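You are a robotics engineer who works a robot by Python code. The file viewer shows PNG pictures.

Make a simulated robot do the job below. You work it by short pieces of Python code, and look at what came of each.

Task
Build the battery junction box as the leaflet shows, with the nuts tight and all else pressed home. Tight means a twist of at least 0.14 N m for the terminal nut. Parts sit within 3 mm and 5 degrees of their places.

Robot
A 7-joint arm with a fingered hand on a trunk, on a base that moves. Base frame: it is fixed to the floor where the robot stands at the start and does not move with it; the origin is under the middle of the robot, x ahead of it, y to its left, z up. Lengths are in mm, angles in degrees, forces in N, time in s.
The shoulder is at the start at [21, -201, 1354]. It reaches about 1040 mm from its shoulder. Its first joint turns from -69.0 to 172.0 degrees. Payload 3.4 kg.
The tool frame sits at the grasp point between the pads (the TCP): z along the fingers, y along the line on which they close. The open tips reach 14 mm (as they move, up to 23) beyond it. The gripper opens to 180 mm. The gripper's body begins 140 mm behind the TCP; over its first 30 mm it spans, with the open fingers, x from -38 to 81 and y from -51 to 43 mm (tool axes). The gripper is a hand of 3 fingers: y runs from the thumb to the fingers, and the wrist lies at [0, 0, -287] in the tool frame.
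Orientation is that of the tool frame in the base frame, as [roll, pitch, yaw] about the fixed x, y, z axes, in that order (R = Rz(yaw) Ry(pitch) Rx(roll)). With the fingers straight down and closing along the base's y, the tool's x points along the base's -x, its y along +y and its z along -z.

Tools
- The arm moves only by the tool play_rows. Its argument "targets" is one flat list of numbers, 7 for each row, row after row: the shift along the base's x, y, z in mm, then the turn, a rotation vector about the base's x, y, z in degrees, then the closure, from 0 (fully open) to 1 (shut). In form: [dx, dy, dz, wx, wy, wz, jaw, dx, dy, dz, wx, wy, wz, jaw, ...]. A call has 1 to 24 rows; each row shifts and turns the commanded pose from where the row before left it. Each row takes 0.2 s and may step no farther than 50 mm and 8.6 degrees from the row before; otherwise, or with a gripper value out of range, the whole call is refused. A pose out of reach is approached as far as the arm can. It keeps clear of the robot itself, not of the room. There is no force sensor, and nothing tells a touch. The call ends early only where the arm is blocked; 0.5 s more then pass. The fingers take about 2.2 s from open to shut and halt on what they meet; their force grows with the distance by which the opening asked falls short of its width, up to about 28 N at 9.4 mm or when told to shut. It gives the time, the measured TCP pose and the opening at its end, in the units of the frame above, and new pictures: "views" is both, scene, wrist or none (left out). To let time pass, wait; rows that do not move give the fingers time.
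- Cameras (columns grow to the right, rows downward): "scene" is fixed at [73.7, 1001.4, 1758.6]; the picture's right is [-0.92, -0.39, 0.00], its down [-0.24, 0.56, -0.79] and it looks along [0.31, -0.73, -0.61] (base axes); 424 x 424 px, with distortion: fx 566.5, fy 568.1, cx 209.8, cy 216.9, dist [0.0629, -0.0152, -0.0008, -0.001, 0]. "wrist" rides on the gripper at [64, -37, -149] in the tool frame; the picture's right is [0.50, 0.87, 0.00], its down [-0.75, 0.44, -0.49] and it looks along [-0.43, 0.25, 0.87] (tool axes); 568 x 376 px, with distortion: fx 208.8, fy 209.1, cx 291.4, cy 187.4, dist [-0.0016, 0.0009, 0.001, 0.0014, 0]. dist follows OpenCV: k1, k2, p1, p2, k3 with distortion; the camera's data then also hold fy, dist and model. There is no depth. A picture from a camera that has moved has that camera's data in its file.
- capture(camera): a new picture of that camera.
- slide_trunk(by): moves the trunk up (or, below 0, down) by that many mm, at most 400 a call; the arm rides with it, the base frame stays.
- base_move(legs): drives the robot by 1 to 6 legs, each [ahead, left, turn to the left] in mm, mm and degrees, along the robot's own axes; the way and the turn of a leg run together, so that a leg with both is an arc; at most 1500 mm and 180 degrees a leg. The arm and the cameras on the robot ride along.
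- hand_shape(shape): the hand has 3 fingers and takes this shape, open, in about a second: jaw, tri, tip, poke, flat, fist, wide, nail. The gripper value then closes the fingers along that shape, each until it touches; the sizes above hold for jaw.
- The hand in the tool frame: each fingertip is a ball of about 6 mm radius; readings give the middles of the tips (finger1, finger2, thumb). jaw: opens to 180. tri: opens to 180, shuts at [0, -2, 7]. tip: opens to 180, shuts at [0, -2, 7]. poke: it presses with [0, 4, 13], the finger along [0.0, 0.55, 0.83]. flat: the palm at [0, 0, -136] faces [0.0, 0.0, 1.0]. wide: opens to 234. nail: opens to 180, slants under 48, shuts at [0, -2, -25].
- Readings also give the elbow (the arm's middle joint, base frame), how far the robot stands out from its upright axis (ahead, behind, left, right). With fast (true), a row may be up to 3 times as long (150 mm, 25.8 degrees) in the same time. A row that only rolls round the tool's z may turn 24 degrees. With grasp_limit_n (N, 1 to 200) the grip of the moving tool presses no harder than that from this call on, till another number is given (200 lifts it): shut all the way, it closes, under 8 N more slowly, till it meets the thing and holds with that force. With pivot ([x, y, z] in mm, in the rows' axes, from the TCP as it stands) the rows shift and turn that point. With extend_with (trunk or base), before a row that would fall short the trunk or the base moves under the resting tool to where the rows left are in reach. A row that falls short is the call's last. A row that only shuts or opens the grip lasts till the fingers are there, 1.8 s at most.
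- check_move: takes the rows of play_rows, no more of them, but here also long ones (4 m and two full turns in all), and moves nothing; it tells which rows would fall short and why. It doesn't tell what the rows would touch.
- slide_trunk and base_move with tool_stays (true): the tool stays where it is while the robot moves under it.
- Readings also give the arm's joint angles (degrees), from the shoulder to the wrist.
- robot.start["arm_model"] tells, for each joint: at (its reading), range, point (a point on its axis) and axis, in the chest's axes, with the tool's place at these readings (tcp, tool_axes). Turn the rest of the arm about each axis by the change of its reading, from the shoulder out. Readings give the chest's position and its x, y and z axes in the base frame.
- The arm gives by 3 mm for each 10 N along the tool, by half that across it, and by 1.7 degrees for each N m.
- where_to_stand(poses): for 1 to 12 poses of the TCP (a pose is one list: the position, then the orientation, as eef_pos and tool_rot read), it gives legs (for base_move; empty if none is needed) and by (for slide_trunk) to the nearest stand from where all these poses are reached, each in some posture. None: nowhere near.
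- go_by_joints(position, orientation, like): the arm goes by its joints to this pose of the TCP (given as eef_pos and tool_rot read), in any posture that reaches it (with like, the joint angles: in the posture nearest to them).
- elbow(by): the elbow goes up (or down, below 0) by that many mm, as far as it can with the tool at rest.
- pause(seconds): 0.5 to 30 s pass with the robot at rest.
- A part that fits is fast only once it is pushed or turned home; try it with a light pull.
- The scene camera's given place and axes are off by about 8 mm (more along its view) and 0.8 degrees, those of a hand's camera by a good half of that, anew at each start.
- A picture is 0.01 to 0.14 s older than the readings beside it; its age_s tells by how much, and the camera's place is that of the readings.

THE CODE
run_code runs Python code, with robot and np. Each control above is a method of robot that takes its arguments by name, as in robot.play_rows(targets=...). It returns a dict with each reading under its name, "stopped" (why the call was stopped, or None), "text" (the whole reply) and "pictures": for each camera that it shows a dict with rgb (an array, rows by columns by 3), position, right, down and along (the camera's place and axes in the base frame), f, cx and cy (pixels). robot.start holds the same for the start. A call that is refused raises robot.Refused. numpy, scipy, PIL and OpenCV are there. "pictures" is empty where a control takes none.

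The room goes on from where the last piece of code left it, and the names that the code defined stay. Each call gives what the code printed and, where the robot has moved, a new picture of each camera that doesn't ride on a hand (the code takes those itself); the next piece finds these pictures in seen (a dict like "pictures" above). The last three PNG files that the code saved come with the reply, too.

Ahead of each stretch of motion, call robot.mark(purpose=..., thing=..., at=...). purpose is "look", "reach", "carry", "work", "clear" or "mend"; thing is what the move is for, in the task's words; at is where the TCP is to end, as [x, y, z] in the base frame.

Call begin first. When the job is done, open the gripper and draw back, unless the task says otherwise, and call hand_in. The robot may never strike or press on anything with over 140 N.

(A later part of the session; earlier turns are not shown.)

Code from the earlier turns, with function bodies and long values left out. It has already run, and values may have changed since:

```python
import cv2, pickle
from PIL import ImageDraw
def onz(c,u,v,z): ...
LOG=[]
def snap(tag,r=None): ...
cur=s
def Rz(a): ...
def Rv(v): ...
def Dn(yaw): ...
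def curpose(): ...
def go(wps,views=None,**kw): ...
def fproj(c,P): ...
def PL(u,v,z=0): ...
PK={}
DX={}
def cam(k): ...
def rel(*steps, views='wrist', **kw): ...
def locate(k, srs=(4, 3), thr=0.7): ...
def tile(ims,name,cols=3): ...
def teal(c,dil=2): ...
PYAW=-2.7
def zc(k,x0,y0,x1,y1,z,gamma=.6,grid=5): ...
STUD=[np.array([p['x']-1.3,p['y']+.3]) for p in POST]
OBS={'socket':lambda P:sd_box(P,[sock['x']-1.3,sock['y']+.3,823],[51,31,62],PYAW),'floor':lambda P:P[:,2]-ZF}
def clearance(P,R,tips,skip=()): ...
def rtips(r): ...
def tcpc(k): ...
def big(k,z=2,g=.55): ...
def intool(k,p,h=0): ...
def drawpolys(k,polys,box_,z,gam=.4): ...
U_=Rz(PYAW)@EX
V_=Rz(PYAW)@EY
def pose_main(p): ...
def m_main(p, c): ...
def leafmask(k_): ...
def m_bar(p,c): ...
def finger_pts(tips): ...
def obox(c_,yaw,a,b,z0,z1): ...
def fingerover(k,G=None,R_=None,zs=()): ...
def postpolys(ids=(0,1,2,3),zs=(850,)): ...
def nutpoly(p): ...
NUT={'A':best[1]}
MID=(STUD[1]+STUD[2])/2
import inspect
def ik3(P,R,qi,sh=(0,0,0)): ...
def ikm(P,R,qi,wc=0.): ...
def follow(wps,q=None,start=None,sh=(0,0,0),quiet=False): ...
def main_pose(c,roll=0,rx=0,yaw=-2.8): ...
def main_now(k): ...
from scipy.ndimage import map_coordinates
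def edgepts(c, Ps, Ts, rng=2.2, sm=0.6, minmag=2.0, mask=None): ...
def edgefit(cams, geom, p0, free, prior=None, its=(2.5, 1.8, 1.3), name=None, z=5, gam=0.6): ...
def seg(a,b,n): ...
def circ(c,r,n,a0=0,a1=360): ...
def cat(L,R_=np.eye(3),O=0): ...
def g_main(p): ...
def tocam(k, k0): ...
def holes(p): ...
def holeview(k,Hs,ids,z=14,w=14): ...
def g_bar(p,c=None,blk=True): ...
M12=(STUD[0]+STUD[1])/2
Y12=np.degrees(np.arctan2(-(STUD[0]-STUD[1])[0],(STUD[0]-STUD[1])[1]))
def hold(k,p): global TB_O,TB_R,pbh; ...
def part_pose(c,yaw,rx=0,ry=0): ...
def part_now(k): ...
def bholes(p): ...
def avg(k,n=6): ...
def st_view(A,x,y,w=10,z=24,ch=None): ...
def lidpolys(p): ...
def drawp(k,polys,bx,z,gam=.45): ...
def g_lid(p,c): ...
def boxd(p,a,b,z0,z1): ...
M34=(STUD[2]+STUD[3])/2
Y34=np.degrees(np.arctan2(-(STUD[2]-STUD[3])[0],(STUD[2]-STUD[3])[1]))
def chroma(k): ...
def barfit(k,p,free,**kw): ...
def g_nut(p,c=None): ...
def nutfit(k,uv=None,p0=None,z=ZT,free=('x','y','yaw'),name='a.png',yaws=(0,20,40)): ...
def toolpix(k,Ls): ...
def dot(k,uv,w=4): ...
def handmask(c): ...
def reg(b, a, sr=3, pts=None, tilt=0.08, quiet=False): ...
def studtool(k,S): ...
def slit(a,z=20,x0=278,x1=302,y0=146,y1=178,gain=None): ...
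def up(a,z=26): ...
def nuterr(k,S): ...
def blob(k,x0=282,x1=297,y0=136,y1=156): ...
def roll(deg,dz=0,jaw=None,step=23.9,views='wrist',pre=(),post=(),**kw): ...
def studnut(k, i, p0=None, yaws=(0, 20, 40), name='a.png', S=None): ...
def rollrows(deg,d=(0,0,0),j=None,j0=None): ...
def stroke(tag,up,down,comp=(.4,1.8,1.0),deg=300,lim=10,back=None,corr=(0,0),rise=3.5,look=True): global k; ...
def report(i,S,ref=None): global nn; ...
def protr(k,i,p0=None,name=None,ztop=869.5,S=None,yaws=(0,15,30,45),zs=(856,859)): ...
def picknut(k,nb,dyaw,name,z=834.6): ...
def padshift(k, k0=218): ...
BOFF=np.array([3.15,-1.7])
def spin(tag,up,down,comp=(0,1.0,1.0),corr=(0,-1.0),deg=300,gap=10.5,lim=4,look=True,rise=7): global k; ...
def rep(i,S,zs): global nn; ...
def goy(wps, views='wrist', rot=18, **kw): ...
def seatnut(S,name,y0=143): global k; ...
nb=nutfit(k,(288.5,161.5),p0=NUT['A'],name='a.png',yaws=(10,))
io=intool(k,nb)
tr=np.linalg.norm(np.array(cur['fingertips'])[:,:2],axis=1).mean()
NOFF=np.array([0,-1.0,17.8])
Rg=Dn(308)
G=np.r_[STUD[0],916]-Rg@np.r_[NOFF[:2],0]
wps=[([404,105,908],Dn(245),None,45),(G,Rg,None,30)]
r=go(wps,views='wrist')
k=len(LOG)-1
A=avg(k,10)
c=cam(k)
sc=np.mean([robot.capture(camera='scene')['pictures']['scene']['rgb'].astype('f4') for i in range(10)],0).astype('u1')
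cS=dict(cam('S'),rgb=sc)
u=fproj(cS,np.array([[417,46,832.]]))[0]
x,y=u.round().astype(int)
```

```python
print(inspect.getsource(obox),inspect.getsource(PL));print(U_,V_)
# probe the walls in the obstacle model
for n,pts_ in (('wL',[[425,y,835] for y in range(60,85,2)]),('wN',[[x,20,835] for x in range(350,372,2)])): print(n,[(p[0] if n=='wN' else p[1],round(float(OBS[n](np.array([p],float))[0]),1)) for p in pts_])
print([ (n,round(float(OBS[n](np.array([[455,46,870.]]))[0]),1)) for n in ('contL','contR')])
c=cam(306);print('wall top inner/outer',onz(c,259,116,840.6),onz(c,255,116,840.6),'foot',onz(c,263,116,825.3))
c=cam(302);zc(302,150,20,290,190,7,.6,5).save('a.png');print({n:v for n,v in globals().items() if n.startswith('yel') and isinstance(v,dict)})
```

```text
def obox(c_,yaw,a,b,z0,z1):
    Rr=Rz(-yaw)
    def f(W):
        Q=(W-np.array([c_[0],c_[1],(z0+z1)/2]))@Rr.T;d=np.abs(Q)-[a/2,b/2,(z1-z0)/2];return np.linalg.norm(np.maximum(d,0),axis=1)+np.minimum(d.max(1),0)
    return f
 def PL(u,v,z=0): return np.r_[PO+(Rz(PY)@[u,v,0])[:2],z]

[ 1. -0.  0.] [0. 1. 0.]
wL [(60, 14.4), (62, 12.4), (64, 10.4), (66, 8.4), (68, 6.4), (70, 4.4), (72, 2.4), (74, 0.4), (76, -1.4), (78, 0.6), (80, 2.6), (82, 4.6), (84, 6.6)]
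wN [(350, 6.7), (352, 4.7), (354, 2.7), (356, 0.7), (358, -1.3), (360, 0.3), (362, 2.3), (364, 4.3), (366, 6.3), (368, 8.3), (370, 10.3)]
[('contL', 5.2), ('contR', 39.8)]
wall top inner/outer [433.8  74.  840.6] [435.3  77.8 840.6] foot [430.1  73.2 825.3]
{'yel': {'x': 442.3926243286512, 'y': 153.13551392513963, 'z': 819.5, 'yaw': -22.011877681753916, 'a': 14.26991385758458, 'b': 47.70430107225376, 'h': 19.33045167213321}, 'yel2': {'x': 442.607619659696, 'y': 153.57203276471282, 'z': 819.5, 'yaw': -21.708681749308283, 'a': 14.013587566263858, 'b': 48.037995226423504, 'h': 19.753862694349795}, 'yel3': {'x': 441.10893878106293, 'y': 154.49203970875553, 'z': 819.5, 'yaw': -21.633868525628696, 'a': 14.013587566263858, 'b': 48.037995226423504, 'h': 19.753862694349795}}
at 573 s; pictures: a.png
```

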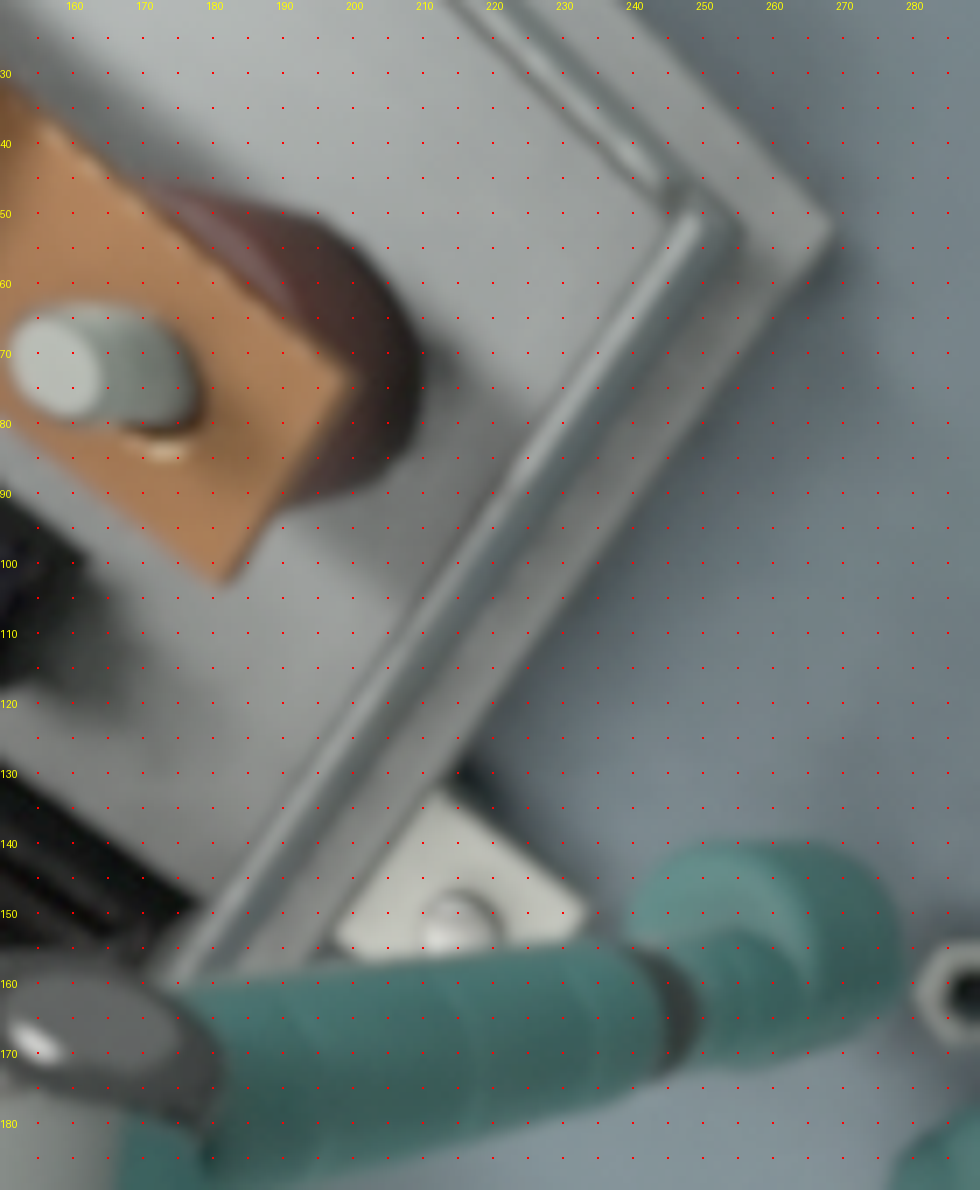

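```python
OBS.update(bar12=obox(M12,Y12,22,94,852.5,855),blk12=obox(M12,Y12,22,32,855,866),bar34=obox(M34,Y34,22,94,852.5,855),blk34=obox(M34,Y34,22,32,855,863.5),
 pur=obox((436.56,21.2),-2.8,12,43.5,825,848.3),purp=obox((436.56,21.2),-2.8,18.6,50.7,825,831.1),yel=obox((445.35,-65),-2.8,14,48,825,845),yelp=obox((445.35,-65),-2.8,20.7,54.8,825,830.7),
 cLp=obox((481.5,46.3),-2.6,49,49,825,836),cRp=obox((478.7,-9.7),-2.6,49,49,825,836),brk=obox(MID+[21.5,-1],-2.8,4,46,825,830.5))
def _fuse(W):
    L=(W-np.r_[MID,851])@Rz(-2.8);d=np.c_[np.hypot(L[:,0],L[:,2])-13.8,abs(L[:,1])-25.3];return np.linalg.norm(np.maximum(d,0),axis=1)+np.minimum(d.max(1),0)
OBS['mfuse']=_fuse
from scipy.interpolate import RegularGridInterpolator as RGI
gx,gy,gz=np.arange(340,520,1.5),np.arange(-110,150,1.5),np.arange(820,935,1.5);GG=np.stack(np.meshgrid(gx,gy,gz,indexing='ij'),-1).reshape(-1,3)
SD=np.min([f(GG.copy()) for n,f in OBS.items() if n not in ('floor','lid','cover')],0).reshape(len(gx),len(gy),len(gz))
def sdf(W): return map_coordinates(SD,[(W[...,0]-gx[0])/1.5,(W[...,1]-gy[0])/1.5,(W[...,2]-gz[0])/1.5],order=1,mode='nearest')
def search(xs,ys,zc_,rr,leans=(0,8,16),top=6):
    F=finger_pts(rtips(rr));F=F[F[:,2]>-65];out=[];XY=np.array([(x,y) for x in xs for y in ys],float);XY=XY[sdf(np.c_[XY,np.full(len(XY),829.)])>6.6]
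    for yaw in range(0,120,6):
        for ln in leans:
            for az in (range(0,360,30) if ln else [0]):
                R=Rv(ln*np.array([-np.sin(np.radians(az)),np.cos(np.radians(az)),0]))@Dn(yaw);L=(F[:,:3]-[0,0,10])@R.T
                W=L[None]+np.c_[XY,np.full(len(XY),zc_)][:,None];d=(sdf(W)-F[:,3]).min(1);i=d.argmax();out.append((round(d[i],1),XY[i].tolist(),yaw,ln,az))
    return sorted(out,key=lambda t:-t[0])[:top],sorted([o for o in out if o[3]==0],key=lambda t:-t[0])[:3]
for nm,xs,ys in (('left bay',range(414,452,2),range(44,70,2)),('mid bay',range(410,450,2),range(-40,2,2)),('near side',range(364,392,2),range(-10,70,3))):
    print(nm,'flat',*search(xs,ys,830.3,13.5,top=4),sep='\n   ');print('  on edge',*search(xs,ys,836.5,11,top=4),sep='\n   ')
```

```text
left bay
   flat
   [(np.float64(-3.0), [426.0, 54.0], 48, 8, 30), (np.float64(-3.1), [438.0, 66.0], 12, 16, 120), (np.float64(-3.1), [428.0, 54.0], 42, 8, 210), (np.float64(-3.1), [442.0, 66.0], 96, 16, 120)]
   [(np.float64(-3.7), [424.0, 54.0], 42, 0, 0), (np.float64(-4.0), [426.0, 56.0], 48, 0, 0), (np.float64(-4.4), [426.0, 58.0], 54, 0, 0)]
  on edge
   [(np.float64(-1.7), [428.0, 54.0], 36, 8, 150), (np.float64(-1.7), [430.0, 56.0], 36, 8, 210), (np.float64(-1.9), [442.0, 54.0], 102, 16, 240), (np.float64(-2.0), [450.0, 54.0], 78, 16, 180)]
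   [(np.float64(-2.7), [426.0, 56.0], 36, 0, 0), (np.float64(-2.7), [446.0, 54.0], 84, 0, 0), (np.float64(-2.8), [424.0, 58.0], 42, 0, 0)]
mid bay
   flat
   [(np.float64(-2.3), [432.0, -32.0], 30, 8, 180), (np.float64(-2.3), [430.0, -34.0], 48, 16, 270), (np.float64(-2.5), [432.0, -32.0], 30, 8, 210), (np.float64(-2.5), [432.0, -32.0], 36, 16, 240)]
   [(np.float64(-2.6), [430.0, -32.0], 30, 0, 0), (np.float64(-3.3), [430.0, -30.0], 24, 0, 0), (np.float64(-3.8), [428.0, -34.0], 36, 0, 0)]
  on edge
   [(np.float64(1.7), [434.0, -26.0], 30, 16, 210), (np.float64(1.4), [432.0, -22.0], 30, 16, 240), (np.float64(1.3), [432.0, -26.0], 24, 8, 240), (np.float64(1.3), [432.0, -28.0], 30, 8, 240)]
   [(np.float64(-0.8), [434.0, -28.0], 18, 0, 0), (np.float64(-0.8), [430.0, -28.0], 24, 0, 0), (np.float64(-1.2), [432.0, -26.0], 12, 0, 0)]
near side
   flat
   [(np.float64(1.6), [380.0, 29.0], 30, 16, 0), (np.float64(1.5), [382.0, 26.0], 30, 16, 330), (np.float64(1.4), [380.0, 20.0], 24, 16, 0), (np.float64(1.3), [382.0, 17.0], 24, 16, 30)]
   [(np.float64(-1.2), [388.0, 14.0], 24, 0, 0), (np.float64(-1.3), [388.0, 17.0], 30, 0, 0), (np.float64(-1.9), [388.0, 23.0], 36, 0, 0)]
  on edge
   [(np.float64(-2.6), [382.0, 14.0], 30, 16, 0), (np.float64(-2.7), [382.0, 14.0], 24, 16, 0), (np.float64(-3.2), [368.0, 56.0], 84, 16, 180), (np.float64(-3.2), [368.0, 56.0], 84, 16, 210)]
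   [(np.float64(-3.6), [368.0, 56.0], 84, 0, 0), (np.float64(-3.6), [368.0, 56.0], 90, 0, 0), (np.float64(-3.9), [368.0, 56.0], 78, 0, 0)]
at 573 s; pictures: none, as the robot has not moved
```

```python
import inspect
print(list(OBS.keys()))
snap('nutA look');k=len(LOG)-1;A=avg(k,6)
from PIL import Image
Image.fromarray(np.clip(A,0,255).astype(np.uint8)).resize((568*3,376*3),Image.BICUBIC).save('a.png')
```

```text
['socket', 'floor', 'post1', 'stud1', 'post2', 'stud2', 'post3', 'stud3', 'post4', 'stud4', 'contL', 'contR', 'wN', 'wF', 'wL', 'wR', 'block', 'cube', 'fuses', 'lid', 'cover', 'bar12', 'blk12', 'bar34', 'blk34', 'pur', 'purp', 'yel', 'yelp', 'cLp', 'cRp', 'brk', 'mfuse']
pic 307 nutA look [ 467.2   26.  1065.8]
at 573 s; pictures: a.png
```

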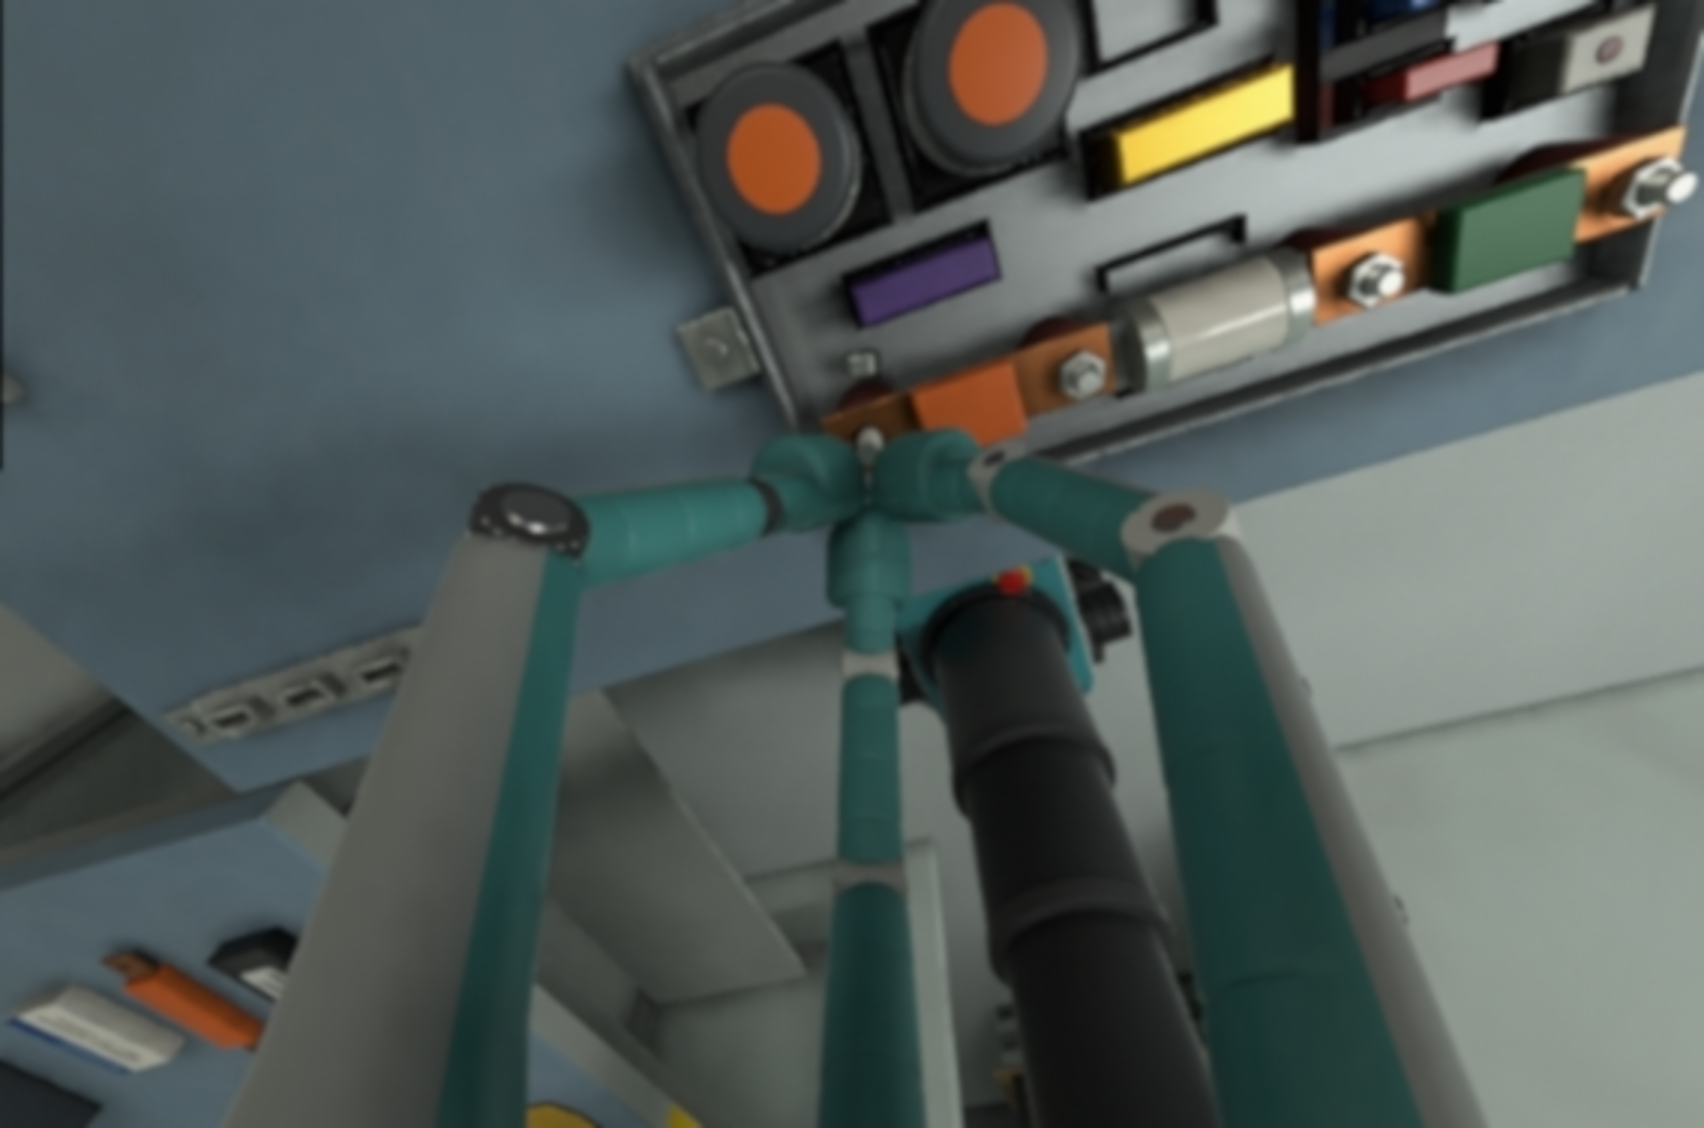

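```python
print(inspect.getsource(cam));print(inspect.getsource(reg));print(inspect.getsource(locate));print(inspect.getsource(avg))
reg(k,306)
c=cam(k);print(c['position'])
for nm,u,v,z in [('tab a',226,108,822.5),('tab b',245,102.5,822.5),('tab c',254,124,822.5),('tab d',234,131,822.5),('screw',239,116,826),('nut',287,120.5,838.5)]:
    print(nm,onz(c,u,v,z).round(1))
zc(k,215,70,345,160,12,.6,5).save('a.png')
```

```text
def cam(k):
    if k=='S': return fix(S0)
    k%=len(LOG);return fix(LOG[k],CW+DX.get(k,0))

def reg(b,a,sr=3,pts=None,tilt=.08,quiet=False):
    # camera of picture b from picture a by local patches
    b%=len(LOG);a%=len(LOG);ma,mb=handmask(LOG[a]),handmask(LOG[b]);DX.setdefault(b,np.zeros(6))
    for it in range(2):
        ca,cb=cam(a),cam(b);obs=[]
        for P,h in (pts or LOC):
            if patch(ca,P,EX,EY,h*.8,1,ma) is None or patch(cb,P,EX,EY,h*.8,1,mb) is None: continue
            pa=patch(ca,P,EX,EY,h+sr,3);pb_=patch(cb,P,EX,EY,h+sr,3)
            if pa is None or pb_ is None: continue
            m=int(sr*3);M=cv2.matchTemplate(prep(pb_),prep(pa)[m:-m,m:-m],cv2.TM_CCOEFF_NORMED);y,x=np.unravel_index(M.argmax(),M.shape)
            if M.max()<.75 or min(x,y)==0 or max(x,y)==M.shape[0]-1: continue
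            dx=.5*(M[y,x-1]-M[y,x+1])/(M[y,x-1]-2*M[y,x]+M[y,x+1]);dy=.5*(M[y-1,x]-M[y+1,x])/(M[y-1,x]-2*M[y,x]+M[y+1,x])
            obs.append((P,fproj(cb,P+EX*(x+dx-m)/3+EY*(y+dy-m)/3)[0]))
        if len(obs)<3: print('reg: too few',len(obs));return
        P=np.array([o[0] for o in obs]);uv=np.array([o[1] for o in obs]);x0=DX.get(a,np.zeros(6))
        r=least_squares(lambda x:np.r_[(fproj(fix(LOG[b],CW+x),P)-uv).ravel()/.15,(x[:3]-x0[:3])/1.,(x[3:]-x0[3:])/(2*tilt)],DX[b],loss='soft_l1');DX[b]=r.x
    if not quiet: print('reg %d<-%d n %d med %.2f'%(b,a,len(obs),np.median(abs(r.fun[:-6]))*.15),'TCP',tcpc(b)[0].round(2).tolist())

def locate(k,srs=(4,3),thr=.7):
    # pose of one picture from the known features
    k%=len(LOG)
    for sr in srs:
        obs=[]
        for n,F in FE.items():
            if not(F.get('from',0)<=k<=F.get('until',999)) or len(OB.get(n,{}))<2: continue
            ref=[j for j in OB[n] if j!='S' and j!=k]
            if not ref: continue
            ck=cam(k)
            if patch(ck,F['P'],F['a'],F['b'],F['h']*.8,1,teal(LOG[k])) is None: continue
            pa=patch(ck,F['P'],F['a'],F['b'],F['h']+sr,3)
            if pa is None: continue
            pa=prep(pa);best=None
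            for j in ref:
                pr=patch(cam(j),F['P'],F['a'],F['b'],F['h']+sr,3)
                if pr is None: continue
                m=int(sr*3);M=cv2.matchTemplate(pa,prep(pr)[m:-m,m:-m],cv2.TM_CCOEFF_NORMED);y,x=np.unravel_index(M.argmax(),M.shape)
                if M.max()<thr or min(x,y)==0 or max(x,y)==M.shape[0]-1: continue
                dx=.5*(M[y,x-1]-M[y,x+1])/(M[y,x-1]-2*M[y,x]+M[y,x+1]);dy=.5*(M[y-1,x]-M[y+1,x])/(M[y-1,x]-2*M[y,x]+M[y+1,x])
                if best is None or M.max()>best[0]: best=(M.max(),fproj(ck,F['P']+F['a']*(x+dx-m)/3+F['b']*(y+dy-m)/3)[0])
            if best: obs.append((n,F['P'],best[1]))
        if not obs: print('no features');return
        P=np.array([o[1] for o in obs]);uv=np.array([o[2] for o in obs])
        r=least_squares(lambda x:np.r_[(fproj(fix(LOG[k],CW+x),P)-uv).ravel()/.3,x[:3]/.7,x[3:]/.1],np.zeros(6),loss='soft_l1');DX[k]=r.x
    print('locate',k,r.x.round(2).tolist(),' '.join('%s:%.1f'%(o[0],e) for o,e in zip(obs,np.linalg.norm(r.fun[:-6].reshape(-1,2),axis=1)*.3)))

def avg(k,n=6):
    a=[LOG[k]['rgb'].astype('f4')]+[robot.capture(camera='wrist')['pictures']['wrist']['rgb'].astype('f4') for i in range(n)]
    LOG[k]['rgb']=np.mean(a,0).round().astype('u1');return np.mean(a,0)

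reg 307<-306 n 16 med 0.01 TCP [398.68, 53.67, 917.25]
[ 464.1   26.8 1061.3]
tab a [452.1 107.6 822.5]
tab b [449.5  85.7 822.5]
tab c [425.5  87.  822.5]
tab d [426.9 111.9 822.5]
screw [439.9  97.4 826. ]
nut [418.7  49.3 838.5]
at 573 s; pictures: a.png
```

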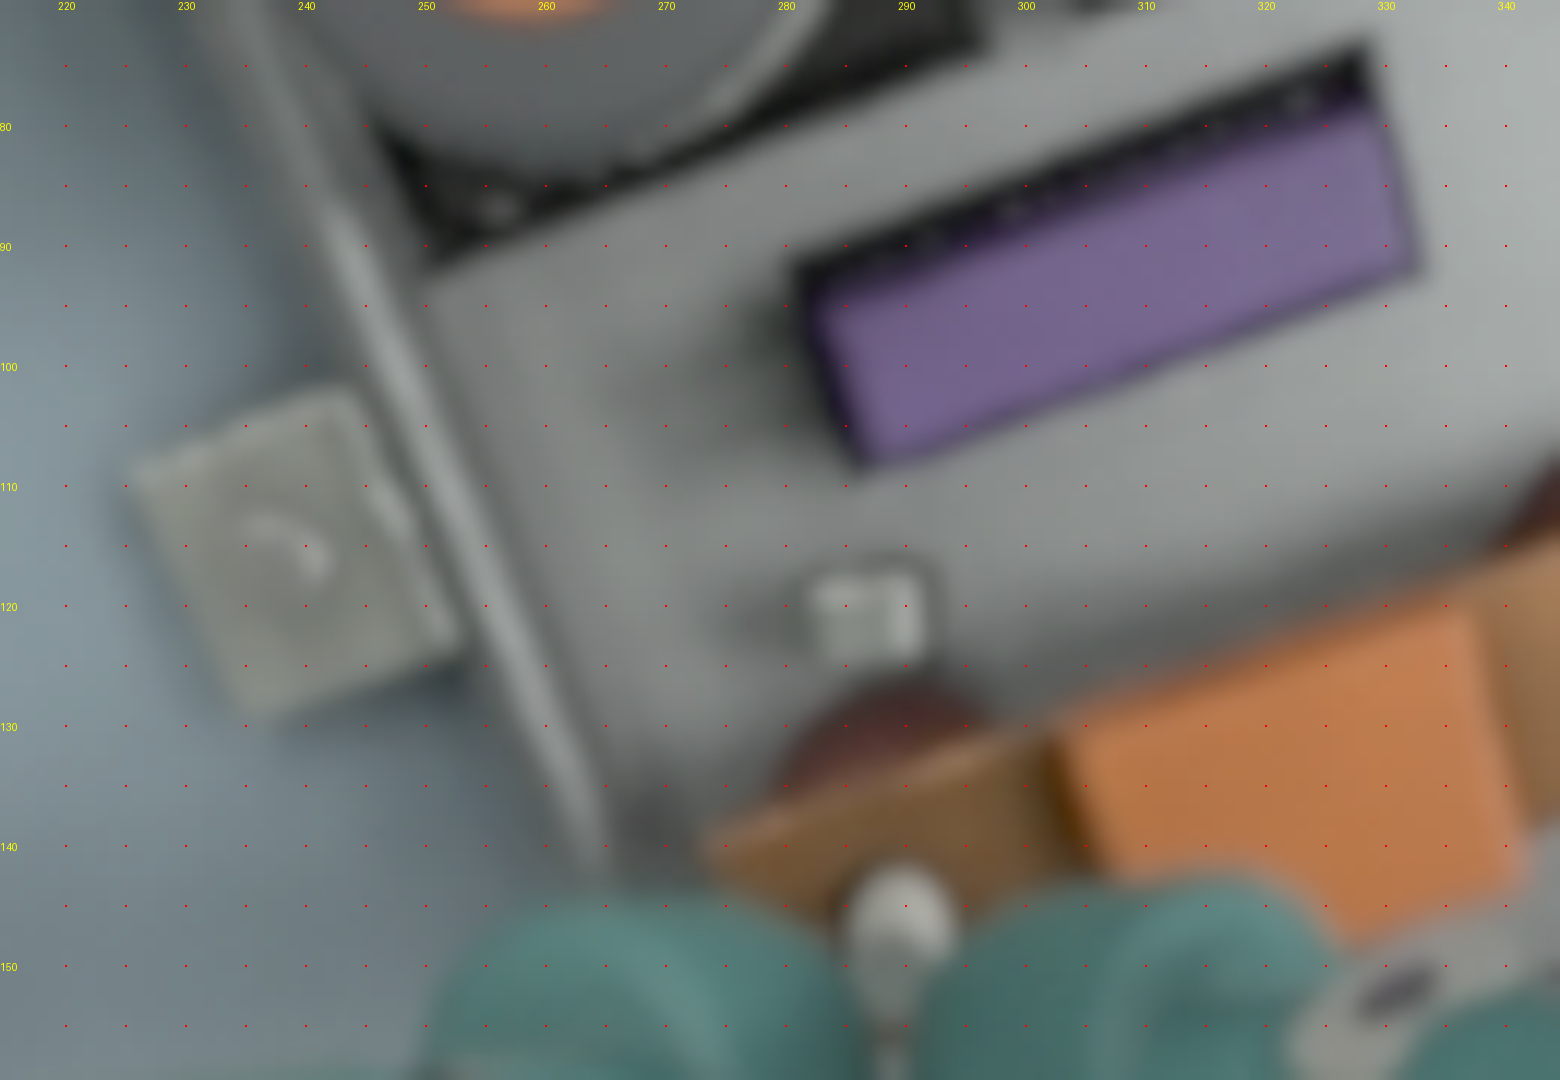

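```python
for u,v in [(243,88),(250,107),(256,121),(262,135)]: print('wall',onz(c,u,v,840.6).round(1))
cands=[]
for j in range(len(LOG)):
    try: cj=cam(j)
    except Exception as e: continue
    if cj['rgb'].shape[1]!=568: continue
    P=np.array([439,95,826.]);d=P-cj['position'];
    if d@cj['along']<=0: continue
    uv=fproj(cj,P)[0]
    if 20<uv[0]<548 and 15<uv[1]<360 and np.linalg.norm(d)<330:
        m=teal(cj,1)
        if m[int(uv[1])-8:int(uv[1])+8,int(uv[0])-8:int(uv[0])+8].any(): continue
        cands.append((j,cj['position'].round(0).tolist(),uv.round(0).tolist(),round(np.linalg.norm(d))))
for x in cands: print(x)
```

```text
wall [462.9  76.9 840.6]
wall [445.   78.6 840.6]
wall [430.4  79.1 840.6]
wall [414.9  79.7 840.6]
(4, [427.0, 13.0, 1114.0], [356.0, 76.0], 299)
(10, [417.0, 21.0, 1011.0], [358.0, 130.0], 201)
(11, [417.0, 20.0, 1009.0], [360.0, 130.0], 199)
(12, [417.0, 22.0, 1010.0], [357.0, 130.0], 199)
(13, [512.0, 20.0, 1005.0], [438.0, 25.0], 208)
(14, [509.0, 22.0, 1005.0], [434.0, 27.0], 205)
(15, [413.0, -29.0, 1030.0], [400.0, 139.0], 240)
(18, [415.0, -34.0, 1010.0], [414.0, 145.0], 226)
(19, [449.0, 88.0, 1015.0], [301.0, 77.0], 190)
(20, [448.0, 87.0, 988.0], [299.0, 84.0], 162)
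(21, [475.0, -129.0, 1010.0], [236.0, 265.0], 292)
(22, [472.0, -129.0, 1002.0], [232.0, 269.0], 286)
(23, [471.0, -125.0, 996.0], [229.0, 270.0], 280)
(24, [470.0, -123.0, 995.0], [230.0, 270.0], 277)
(25, [469.0, -150.0, 990.0], [237.0, 248.0], 297)
(26, [467.0, -141.0, 990.0], [236.0, 259.0], 289)
(27, [466.0, -140.0, 985.0], [235.0, 262.0], 285)
(28, [466.0, -141.0, 985.0], [235.0, 263.0], 286)
(29, [467.0, -140.0, 985.0], [235.0, 262.0], 285)
(43, [464.0, -41.0, 1006.0], [254.0, 211.0], 227)
(44, [465.0, -42.0, 995.0], [252.0, 218.0], 219)
(45, [464.0, -41.0, 991.0], [252.0, 221.0], 216)
(46, [465.0, -41.0, 992.0], [252.0, 219.0], 216)
(109, [509.0, 21.0, 1057.0], [352.0, 152.0], 252)
(110, [526.0, 54.0, 1003.0], [387.0, 133.0], 201)
(111, [523.0, 55.0, 989.0], [392.0, 133.0], 187)
(117, [358.0, 197.0, 1004.0], [110.0, 69.0], 220)
(118, [355.0, 200.0, 990.0], [93.0, 70.0], 211)
(125, [490.0, 108.0, 1003.0], [361.0, 63.0], 185)
(126, [488.0, 106.0, 990.0], [364.0, 65.0], 171)
(135, [488.0, -128.0, 1024.0], [198.0, 358.0], 302)
(141, [304.0, 141.0, 1005.0], [120.0, 119.0], 229)
(142, [305.0, 138.0, 989.0], [113.0, 125.0], 216)
(143, [462.0, -151.0, 1025.0], [205.0, 305.0], 317)
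(148, [461.0, -180.0, 1005.0], [212.0, 288.0], 329)
(149, [461.0, -180.0, 1004.0], [212.0, 289.0], 328)
(150, [461.0, -180.0, 1004.0], [212.0, 289.0], 329)
(151, [461.0, -180.0, 1005.0], [212.0, 288.0], 329)
(152, [461.0, -179.0, 1006.0], [212.0, 288.0], 328)
(168, [443.0, -177.0, 1012.0], [200.0, 279.0], 330)
(169, [446.0, -178.0, 1011.0], [202.0, 280.0], 330)
(170, [449.0, -178.0, 1011.0], [204.0, 281.0], 330)
(171, [451.0, -170.0, 1011.0], [207.0, 278.0], 324)
(178, [424.0, -181.0, 994.0], [138.0, 268.0], 323)
(179, [425.0, -179.0, 986.0], [135.0, 275.0], 318)
(181, [418.0, 81.0, 993.0], [257.0, 81.0], 169)
(182, [418.0, 82.0, 982.0], [256.0, 82.0], 157)
(183, [418.0, 83.0, 995.0], [259.0, 80.0], 171)
(189, [359.0, -119.0, 1035.0], [218.0, 231.0], 310)
(190, [360.0, -115.0, 1024.0], [213.0, 235.0], 300)
(191, [361.0, -115.0, 1015.0], [209.0, 238.0], 293)
(192, [362.0, -115.0, 1000.0], [201.0, 245.0], 284)
(193, [350.0, -116.0, 1025.0], [207.0, 230.0], 303)
(194, [507.0, 308.0, 1012.0], [543.0, 111.0], 290)
(198, [417.0, -42.0, 1040.0], [229.0, 187.0], 256)
(199, [414.0, -41.0, 1031.0], [224.0, 188.0], 247)
(200, [415.0, -40.0, 1025.0], [223.0, 192.0], 241)
(201, [414.0, -39.0, 1012.0], [220.0, 195.0], 231)
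(202, [418.0, -40.0, 1050.0], [232.0, 180.0], 263)
(256, [454.0, -127.0, 1062.0], [126.0, 161.0], 325)
(257, [453.0, -128.0, 1036.0], [109.0, 170.0], 306)
(258, [454.0, -128.0, 1027.0], [103.0, 174.0], 300)
(259, [454.0, -128.0, 1025.0], [102.0, 175.0], 299)
(262, [454.0, -127.0, 1024.0], [101.0, 174.0], 298)
(265, [455.0, -126.0, 1022.0], [100.0, 175.0], 296)
(268, [456.0, -126.0, 1022.0], [99.0, 176.0], 296)
(271, [455.0, -127.0, 1019.0], [96.0, 177.0], 294)
(274, [457.0, -125.0, 1019.0], [98.0, 177.0], 293)
(281, [457.0, -43.0, 1062.0], [184.0, 136.0], 274)
(282, [458.0, -42.0, 1033.0], [173.0, 145.0], 249)
(283, [458.0, -42.0, 1028.0], [170.0, 147.0], 245)
(284, [458.0, -43.0, 1025.0], [168.0, 148.0], 243)
(286, [451.0, 32.0, 1027.0], [214.0, 21.0], 211)
(287, [459.0, -39.0, 1023.0], [169.0, 148.0], 240)
(290, [458.0, -40.0, 1021.0], [166.0, 148.0], 238)
(292, [448.0, 28.0, 1029.0], [213.0, 16.0], 214)
(293, [459.0, -41.0, 1021.0], [167.0, 149.0], 239)
(296, [459.0, -40.0, 1020.0], [167.0, 149.0], 237)
(298, [450.0, 27.0, 1030.0], [210.0, 18.0], 215)
(299, [460.0, -40.0, 1018.0], [166.0, 151.0], 235)
(301, [449.0, 28.0, 1030.0], [212.0, 17.0], 215)
(304, [355.0, 106.0, 981.0], [210.0, 151.0], 177)
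(305, [360.0, 91.0, 1017.0], [228.0, 137.0], 207)
(306, [464.0, 27.0, 1061.0], [241.0, 116.0], 246)
(307, [464.0, 27.0, 1061.0], [241.0, 116.0], 246)
at 573 s; pictures: none, as the robot has not moved
```

```python
ims=[]
for j in [20,111,118,126,142,182,304,305]:
    uv=fproj(cam(j),np.array([432,82,830.]))[0];x0=int(uv[0]-40);y0=max(0,int(uv[1]-40))
    ims.append(zc(j,x0,y0,x0+80,y0+80,6,.6,0))
tile(ims,'a.png',4)
```

```text
at 573 s; pictures: a.png
```

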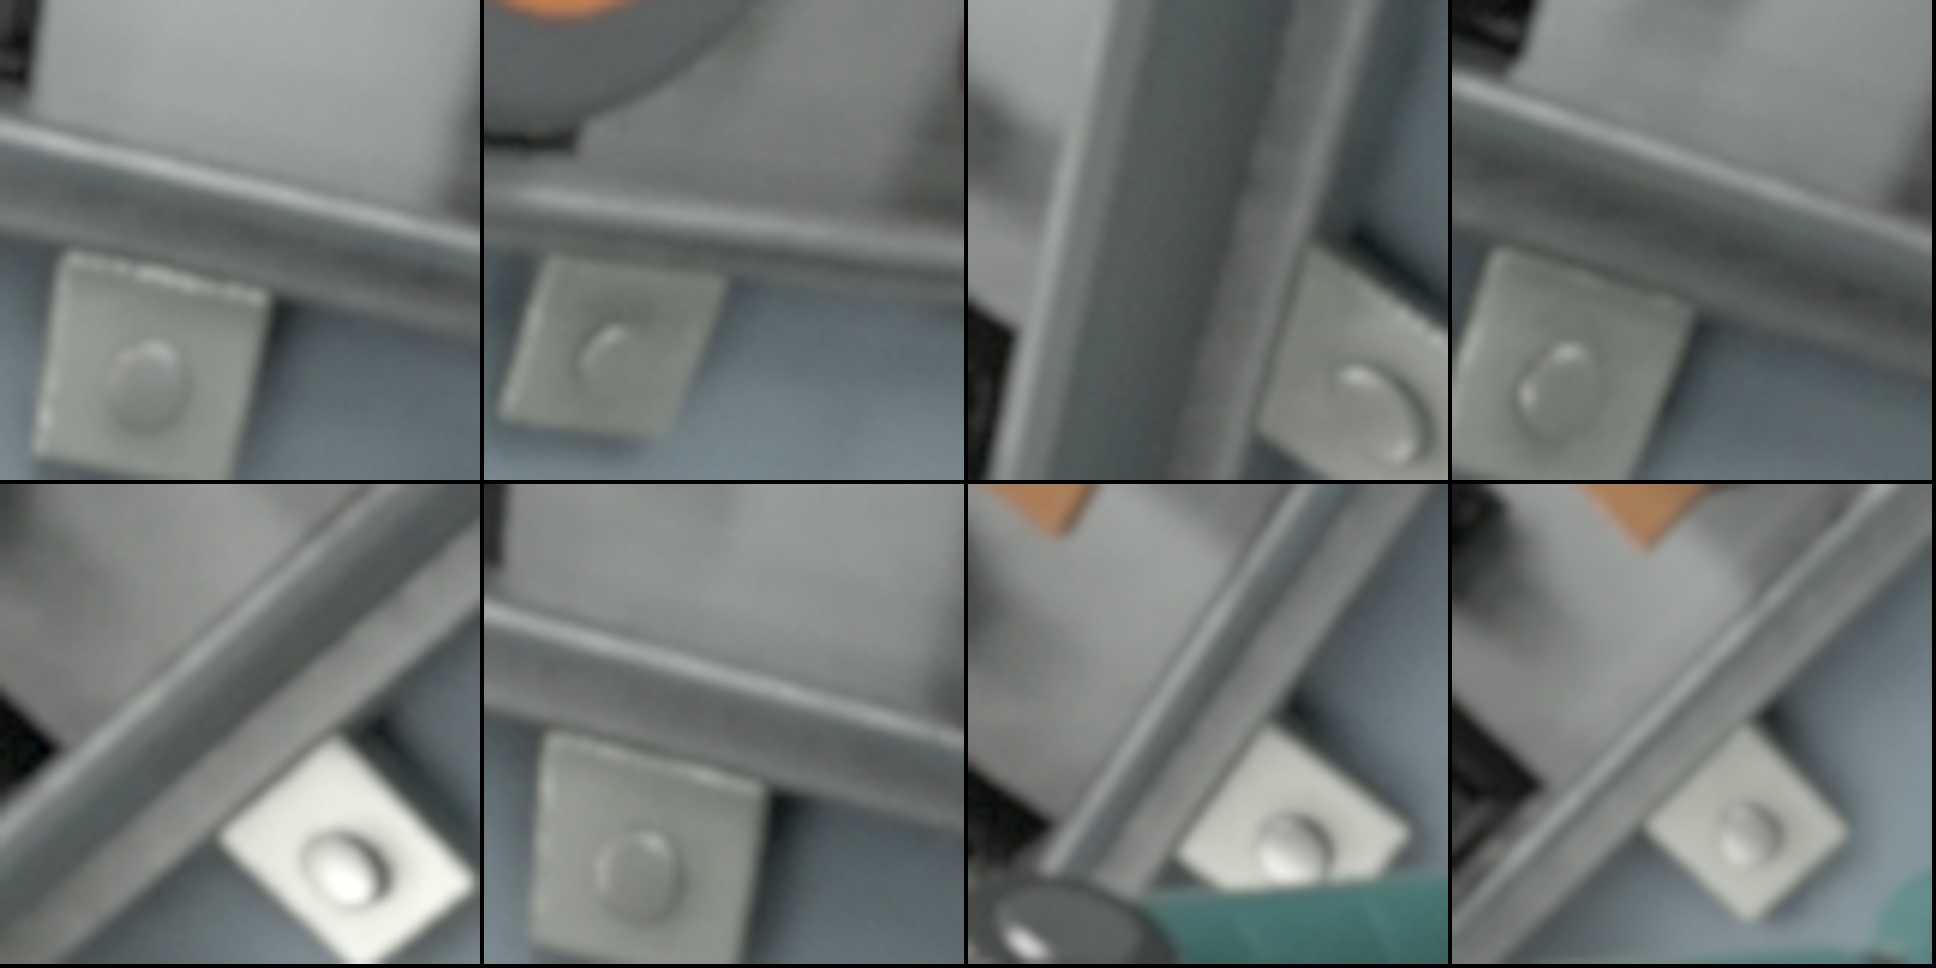

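```python
ims=[]
ex=Rz(PYAW)@[1,0,0];ey=Rz(PYAW)@[0,1,0]
import matplotlib;matplotlib.use('Agg')
```

```text
Traceback (most recent call last):
  File "code380", line 3, in <module>
    import matplotlib;matplotlib.use('Agg')
    ^^^^^^^^^^^^^^^^^
ModuleNotFoundError: No module named 'matplotlib'
at 573 s; pictures: none, as the robot has not moved
```

```python
ex=Rz(PYAW)@np.array([1.,0,0]);ey=Rz(PYAW)@np.array([0,1.,0])
# epipolar-like section: for each view paint the (y,z) plane at x=424 with the image colour
ims=[]
ys=np.arange(55,100,.125);zs=np.arange(850,815,-.125)
for j in [12,20,45,118,142,182,201,284,304,305,307,111]:
    cj=cam(j);acc=0
    for dx in (-6,-3,0,3,6):
        Y,Z=np.meshgrid(ys,zs);W=np.stack([np.full_like(Y,424.),Y,Z],-1)+ex*dx
        uv=fproj(cj,W.reshape(-1,3)).reshape(*Y.shape,2).astype('f4');acc=acc+cv2.remap(cj['rgb'].astype('f4'),uv[...,0],uv[...,1],cv2.INTER_CUBIC)/5
    g=acc.mean(2);g=np.clip((g-np.percentile(g,1))/(np.percentile(g,99.5)-np.percentile(g,1)),0,1)*255
    I=Image.fromarray(g.astype('u1')).convert('RGB');d=ImageDraw.Draw(I)
    for y in range(55,100,5):
        d.text(((y-55)*8,0),str(y),fill=(255,255,0))
        for z in (840.6,825.3,819.5): d.ellipse([(y-55)*8-1,(850-z)*8-1,(y-55)*8+1,(850-z)*8+1],fill=(255,0,0))
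    d.text((0,260),str(j),fill=(0,255,255));ims.append(I)
tile(ims,'a.png',4)
```

```text
at 573 s; pictures: a.png
```

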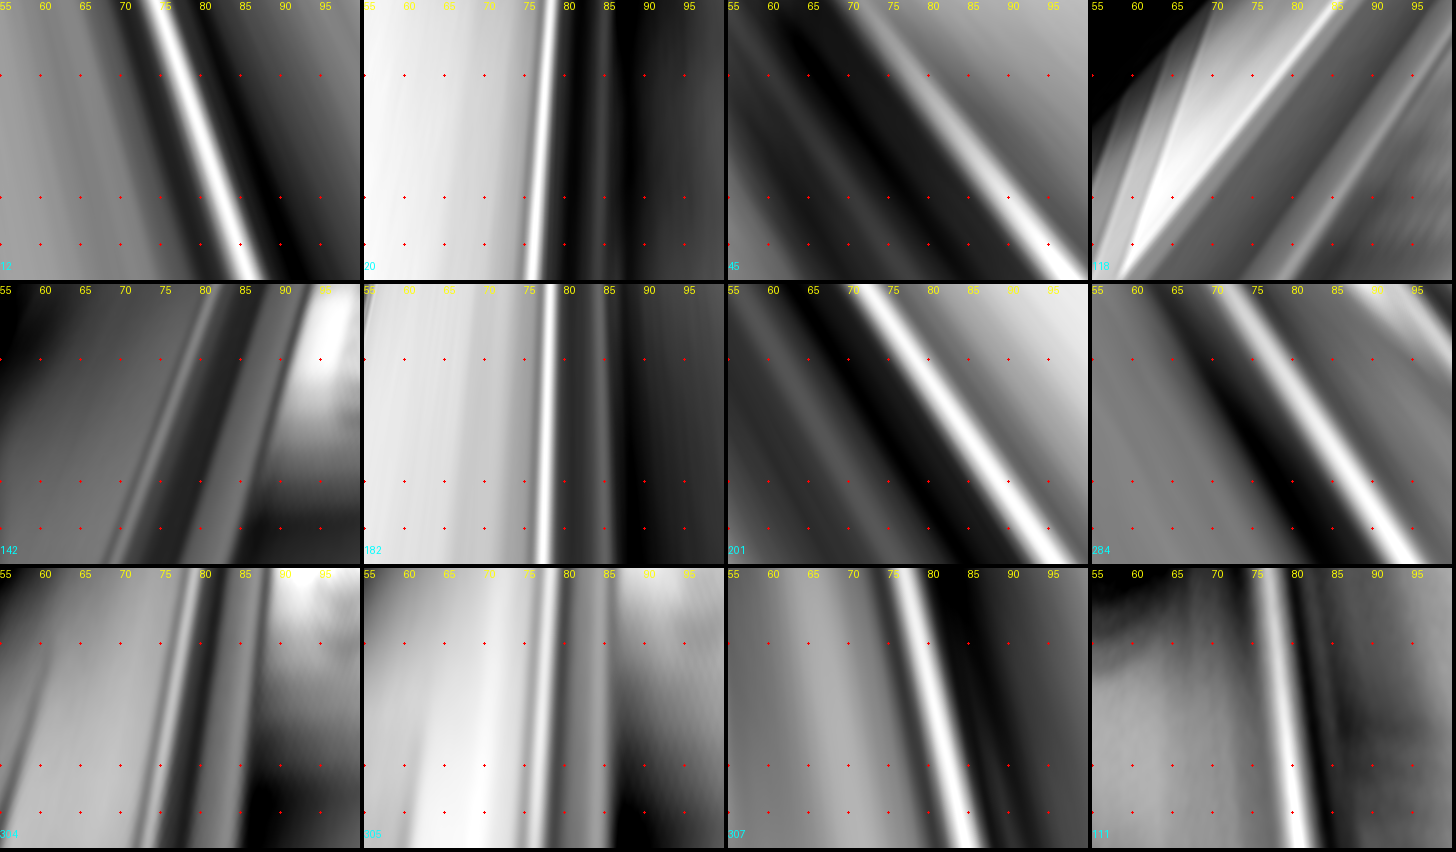

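```python
c=cam(307)
for nm,u,v,z in [('pur',282.3,94.5,848.3),('pur',286.6,108.3,848.3),('pur',333,92.5,848.3),('rim',280.3,91.2,831),('rim',328.5,72.8,831),('bar',272.8,140,855),('bar',302,130.5,855),('post',288,126.3,825.3),('post',280,133,825.3),('post',295,128.5,825.3),('cont',250.5,92.5,831),('cont',297,75,831),('stud',289.5,146,869.5),('nutT',282.5,117.5,838.5),('nutT',291.3,124,838.5)]:
    print(nm,onz(c,u,v,z).round(1))
T=np.array([[np.linalg.norm(L['tips'][2][:2]),L['tips'][2][2],np.linalg.norm(L['tips'][0][:2]),L['tips'][0][2]] for L in LOG if L.get('shape')=='jaw' and 'tips' in L])
T=T[np.argsort(T[:,0])];print(T[::12].round(1))
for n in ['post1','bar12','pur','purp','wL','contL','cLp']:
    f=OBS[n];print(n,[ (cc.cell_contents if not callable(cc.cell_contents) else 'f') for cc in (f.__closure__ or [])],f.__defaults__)
```

```text
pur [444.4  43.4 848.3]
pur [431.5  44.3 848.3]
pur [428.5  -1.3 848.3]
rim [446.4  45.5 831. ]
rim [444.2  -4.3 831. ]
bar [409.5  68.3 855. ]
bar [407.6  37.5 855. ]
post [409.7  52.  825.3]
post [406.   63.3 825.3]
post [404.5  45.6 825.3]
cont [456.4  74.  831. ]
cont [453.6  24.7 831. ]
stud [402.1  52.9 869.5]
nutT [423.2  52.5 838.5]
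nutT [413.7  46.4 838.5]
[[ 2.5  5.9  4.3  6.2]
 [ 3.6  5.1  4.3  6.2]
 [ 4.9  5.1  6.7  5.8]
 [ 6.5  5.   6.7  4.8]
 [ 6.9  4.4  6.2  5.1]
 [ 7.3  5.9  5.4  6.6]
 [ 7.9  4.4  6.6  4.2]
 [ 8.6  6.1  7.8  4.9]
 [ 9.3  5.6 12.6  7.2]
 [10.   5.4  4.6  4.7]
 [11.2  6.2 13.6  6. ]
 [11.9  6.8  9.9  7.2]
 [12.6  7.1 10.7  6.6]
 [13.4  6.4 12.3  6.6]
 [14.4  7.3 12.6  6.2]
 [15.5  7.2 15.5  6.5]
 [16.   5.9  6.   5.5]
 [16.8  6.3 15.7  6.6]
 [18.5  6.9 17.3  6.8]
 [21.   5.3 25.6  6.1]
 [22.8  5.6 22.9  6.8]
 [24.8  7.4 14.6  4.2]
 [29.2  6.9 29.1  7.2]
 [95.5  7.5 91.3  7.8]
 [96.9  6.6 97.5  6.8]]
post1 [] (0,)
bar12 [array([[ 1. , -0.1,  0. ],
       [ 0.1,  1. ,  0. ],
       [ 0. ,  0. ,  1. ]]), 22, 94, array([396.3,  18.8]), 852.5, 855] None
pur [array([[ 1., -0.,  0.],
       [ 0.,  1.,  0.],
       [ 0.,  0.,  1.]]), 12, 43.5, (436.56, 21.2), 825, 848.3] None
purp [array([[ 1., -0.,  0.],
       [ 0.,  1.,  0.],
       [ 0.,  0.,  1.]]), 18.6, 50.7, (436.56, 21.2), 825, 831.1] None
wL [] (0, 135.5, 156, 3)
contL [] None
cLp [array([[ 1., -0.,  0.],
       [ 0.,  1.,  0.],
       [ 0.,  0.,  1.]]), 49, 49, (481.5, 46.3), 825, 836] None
at 573 s; pictures: none, as the robot has not moved
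```

```python
from scipy.optimize import minimize
BAY={'wall':obox((438,77.85),PYAW,156,3,825,841.3),'pur':obox((436.6,21.8),PYAW,12.2,44.2,825,848.3),'purp':obox((436.6,21.8),PYAW,18.4,50.4,825,831),
 'bar':obox((396.6,20.8),PYAW,22,94,852.5,855),'blk':OBS['blk12'],'contL':OBS['contL'],'cLp':obox((480,47.5),PYAW,49,49,825,836),
 'post':lambda W:np.maximum(np.linalg.norm(W[:,:2]-[398.2,54.5],axis=1)-12,W[:,2]-852.5),'stud':lambda W:np.maximum(np.linalg.norm(W[:,:2]-[398.2,54.5],axis=1)-4,W[:,2]-869.5),
 'tab':obox((438,97.5),PYAW,25,25,819,828)}
def bayc(P,R,tips,full=False):
    F=finger_pts(tips);W=F[:,:3]@R.T+P;d={n:(f(W.copy())-F[:,3]).min() for n,f in BAY.items()}
    return {n:round(float(v),1) for n,v in d.items() if v<3} if full else min(d.values())
for z,rr,nm in [(840.4,14.5,'flat'),(840.4,13,'flat'),(840.4,11.5,'flat'),(842.5,13,'edge')]:
    for ml in (0,4,8):
        def R_(x): 
            l=np.array([x[3],x[4],0]);l*=min(1,ml/(np.linalg.norm(l)+1e-9));return Rv(l)@Dn(x[2])
        best=None
        for y0 in (30,42,54):
            r=minimize(lambda x:-bayc(np.array([x[0],x[1],z-10])-R_(x)@[0,0,10],R_(x),rtips(rr)),[426,56,y0,1,1],method='Nelder-Mead',options=dict(initial_simplex=np.array([426,56,y0,1,1])+np.r_[np.zeros((1,5)),np.diag([2,2,6,4,4])],maxiter=400))
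            if best is None or r.fun<best.fun: best=r
        x=best.x;print(nm,rr,ml,x.round(1),bayc(np.array([x[0],x[1],z-10])-R_(x)@[0,0,10],R_(x),rtips(rr),True))
```

```text
flat 14.5 0 [426.6  54.9  45.1   4.1   7.8] {'wall': -2.3, 'pur': -1.0, 'purp': -1.9, 'bar': -2.3, 'contL': -2.3, 'cLp': 2.0, 'post': -2.3}
flat 14.5 4 [427.1  54.4  45.4  -1.2   0.3] {'wall': -2.2, 'pur': -1.6, 'purp': -2.2, 'bar': -2.2, 'contL': -2.2, 'cLp': 1.5, 'post': -2.2}
flat 14.5 8 [427.3  55.   42.1   5.1  -6.9] {'wall': -2.1, 'pur': 0.0, 'purp': -2.1, 'bar': -1.6, 'blk': -2.1, 'contL': -2.1, 'post': -2.1}
flat 13 0 [425.3  55.3  42.8   4.2   0.1] {'wall': -2.2, 'pur': 0.8, 'purp': -0.4, 'bar': -2.2, 'blk': 1.4, 'contL': -2.2, 'post': -2.2}
flat 13 4 [427.2  53.6  43.8  -4.    0.2] {'wall': -1.8, 'pur': -1.6, 'purp': -1.8, 'bar': -1.7, 'contL': -1.8, 'cLp': 2.5, 'post': -1.8}
flat 13 8 [426.9  55.2  41.3   3.5  -5.4] {'wall': -1.8, 'pur': 0.2, 'purp': -1.8, 'bar': -1.8, 'blk': -1.7, 'contL': -1.8, 'post': -1.8}
flat 11.5 0 [424.   55.6  40.   32.6  -3.6] {'wall': -2.1, 'pur': 2.5, 'purp': 1.1, 'bar': -2.1, 'blk': -1.1, 'contL': -2.1, 'post': -2.1}
flat 11.5 4 [426.8  54.5  40.   -0.2  -4. ] {'wall': -1.5, 'pur': 0.1, 'purp': -1.5, 'bar': -1.5, 'blk': -1.0, 'contL': -1.5, 'post': -1.2}
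flat 11.5 8 [427.1  53.4  39.2  -2.2  -4.6] {'wall': -1.4, 'pur': 0.2, 'purp': -1.4, 'bar': -0.9, 'blk': -1.3, 'contL': -1.4, 'post': -1.3}
edge 13 0 [423.9  55.7  38.9   0.1   8. ] {'wall': -2.5, 'purp': 2.7, 'bar': -2.5, 'blk': -1.7, 'contL': -2.5, 'post': -1.7}
edge 13 4 [428.7  54.4  41.   -9.4  -9.2] {'wall': -2.1, 'pur': -1.7, 'purp': -0.9, 'bar': -2.1, 'blk': 2.5, 'contL': -2.1, 'cLp': 2.9, 'post': 0.3}
edge 13 8 [429.6  52.5  39.   -3.7  -7.9] {'wall': -1.5, 'pur': -1.5, 'purp': -1.2, 'bar': -1.4, 'blk': -0.5, 'contL': -1.5, 'post': -0.2}
at 573 s; pictures: none, as the robot has not moved
```

```python
OBS['wL']=BAY['wall'];OBS['tab']=BAY['tab']
dx0=DX[307].copy();locate(307);print('located TCP',tcpc(307)[0]);DX[307]=dx0
def fpos(P,yaw,r,az): return np.array(P[:2])+r*np.array([np.cos(np.radians(az)),np.sin(np.radians(az))])
for z in (885,870,860,850,841):
    for y in (81,90): print(z,y,bayc(np.array([434.3,y,z]),Dn(284),rtips(50),True),clearance(np.array([434.3,y,z]),Dn(284),rtips(50),skip=('floor',)))
follow([('a',[434.3,81,885],Dn(284)),('b',[434.3,81,841],Dn(284))])
for u,v in [(55,238),(135,210),(70,248)]: print('strip',onz(cam(307),u,v,825).round(0))
```

```text
locate 307 [-0.08, -1.39, 0.68, -0.06, -0.07, -0.03] tabL:0.6 pk1:1.2 slot1:0.5 pc0:0.3 pc1:0.4 pc4:1.5 pc5:0.4 pc8:0.5 stud2:1.4 orB2:0.2
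located TCP [399.1  54.1 915.4]
885 81 {} [('blk12', np.float64(8.85695783647201)), ('bar12', np.float64(18.186924359581845)), ('contL', np.float64(18.342748426884604))]
885 90 {} [('blk12', np.float64(9.62305786560453)), ('stud1', np.float64(14.990680116285901)), ('bar12', np.float64(17.99518994639467))]
870 81 {'blk': 1.2} [('blk12', np.float64(1.1806208409292909)), ('bar12', np.float64(6.088866987490738)), ('pur', np.float64(10.627172576106453))]
870 90 {'blk': 2.3} [('blk12', np.float64(2.2625617353245806)), ('bar12', np.float64(5.725452930210648)), ('post1', np.float64(9.671046402217268))]
860 81 {'bar': 1.3, 'blk': 0.5} [('blk12', np.float64(0.5463709791445259)), ('bar12', np.float64(1.4030449037861858)), ('pur', np.float64(3.7841305563106333))]
860 90 {'bar': 0.9, 'blk': 0.5} [('blk12', np.float64(0.517407843677133)), ('bar12', np.float64(0.9564556490794915)), ('pur', np.float64(4.1777945952848805))]
850 81 {'pur': 0.8, 'bar': 0.4, 'blk': 0.4} [('blk12', np.float64(0.4197077614066371)), ('bar12', np.float64(0.561515256033668)), ('pur', np.float64(0.9460609736854151))]
850 90 {'pur': 1.3, 'bar': -0.0, 'blk': 0.4} [('bar12', np.float64(0.09699008157498934)), ('blk12', np.float64(0.37934351722505166)), ('pur', np.float64(1.385708901845935))]
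841 81 {'pur': 0.8, 'purp': 0.2, 'bar': 1.2, 'blk': 2.7} [('purp', np.float64(0.027563214782567513)), ('pur', np.float64(0.9460609736854151)), ('bar12', np.float64(1.3515001038859404))]
841 90 {'pur': 1.3, 'purp': 0.5, 'bar': 0.8, 'blk': 2.7} [('purp', np.float64(0.4246727150078149)), ('bar12', np.float64(0.9364332723492561)), ('pur', np.float64(1.385708901845935))]
  a            [  72.   23. -102.  102.   69.  -75. -110.] err 0.0
  b            [  69.   21. -104.   98.   66.  -72. -111.] err 0.0
strip [385. 448. 825.]
strip [381. 296. 825.]
strip [360. 445. 825.]
at 573 s; pictures: none, as the robot has not moved
```

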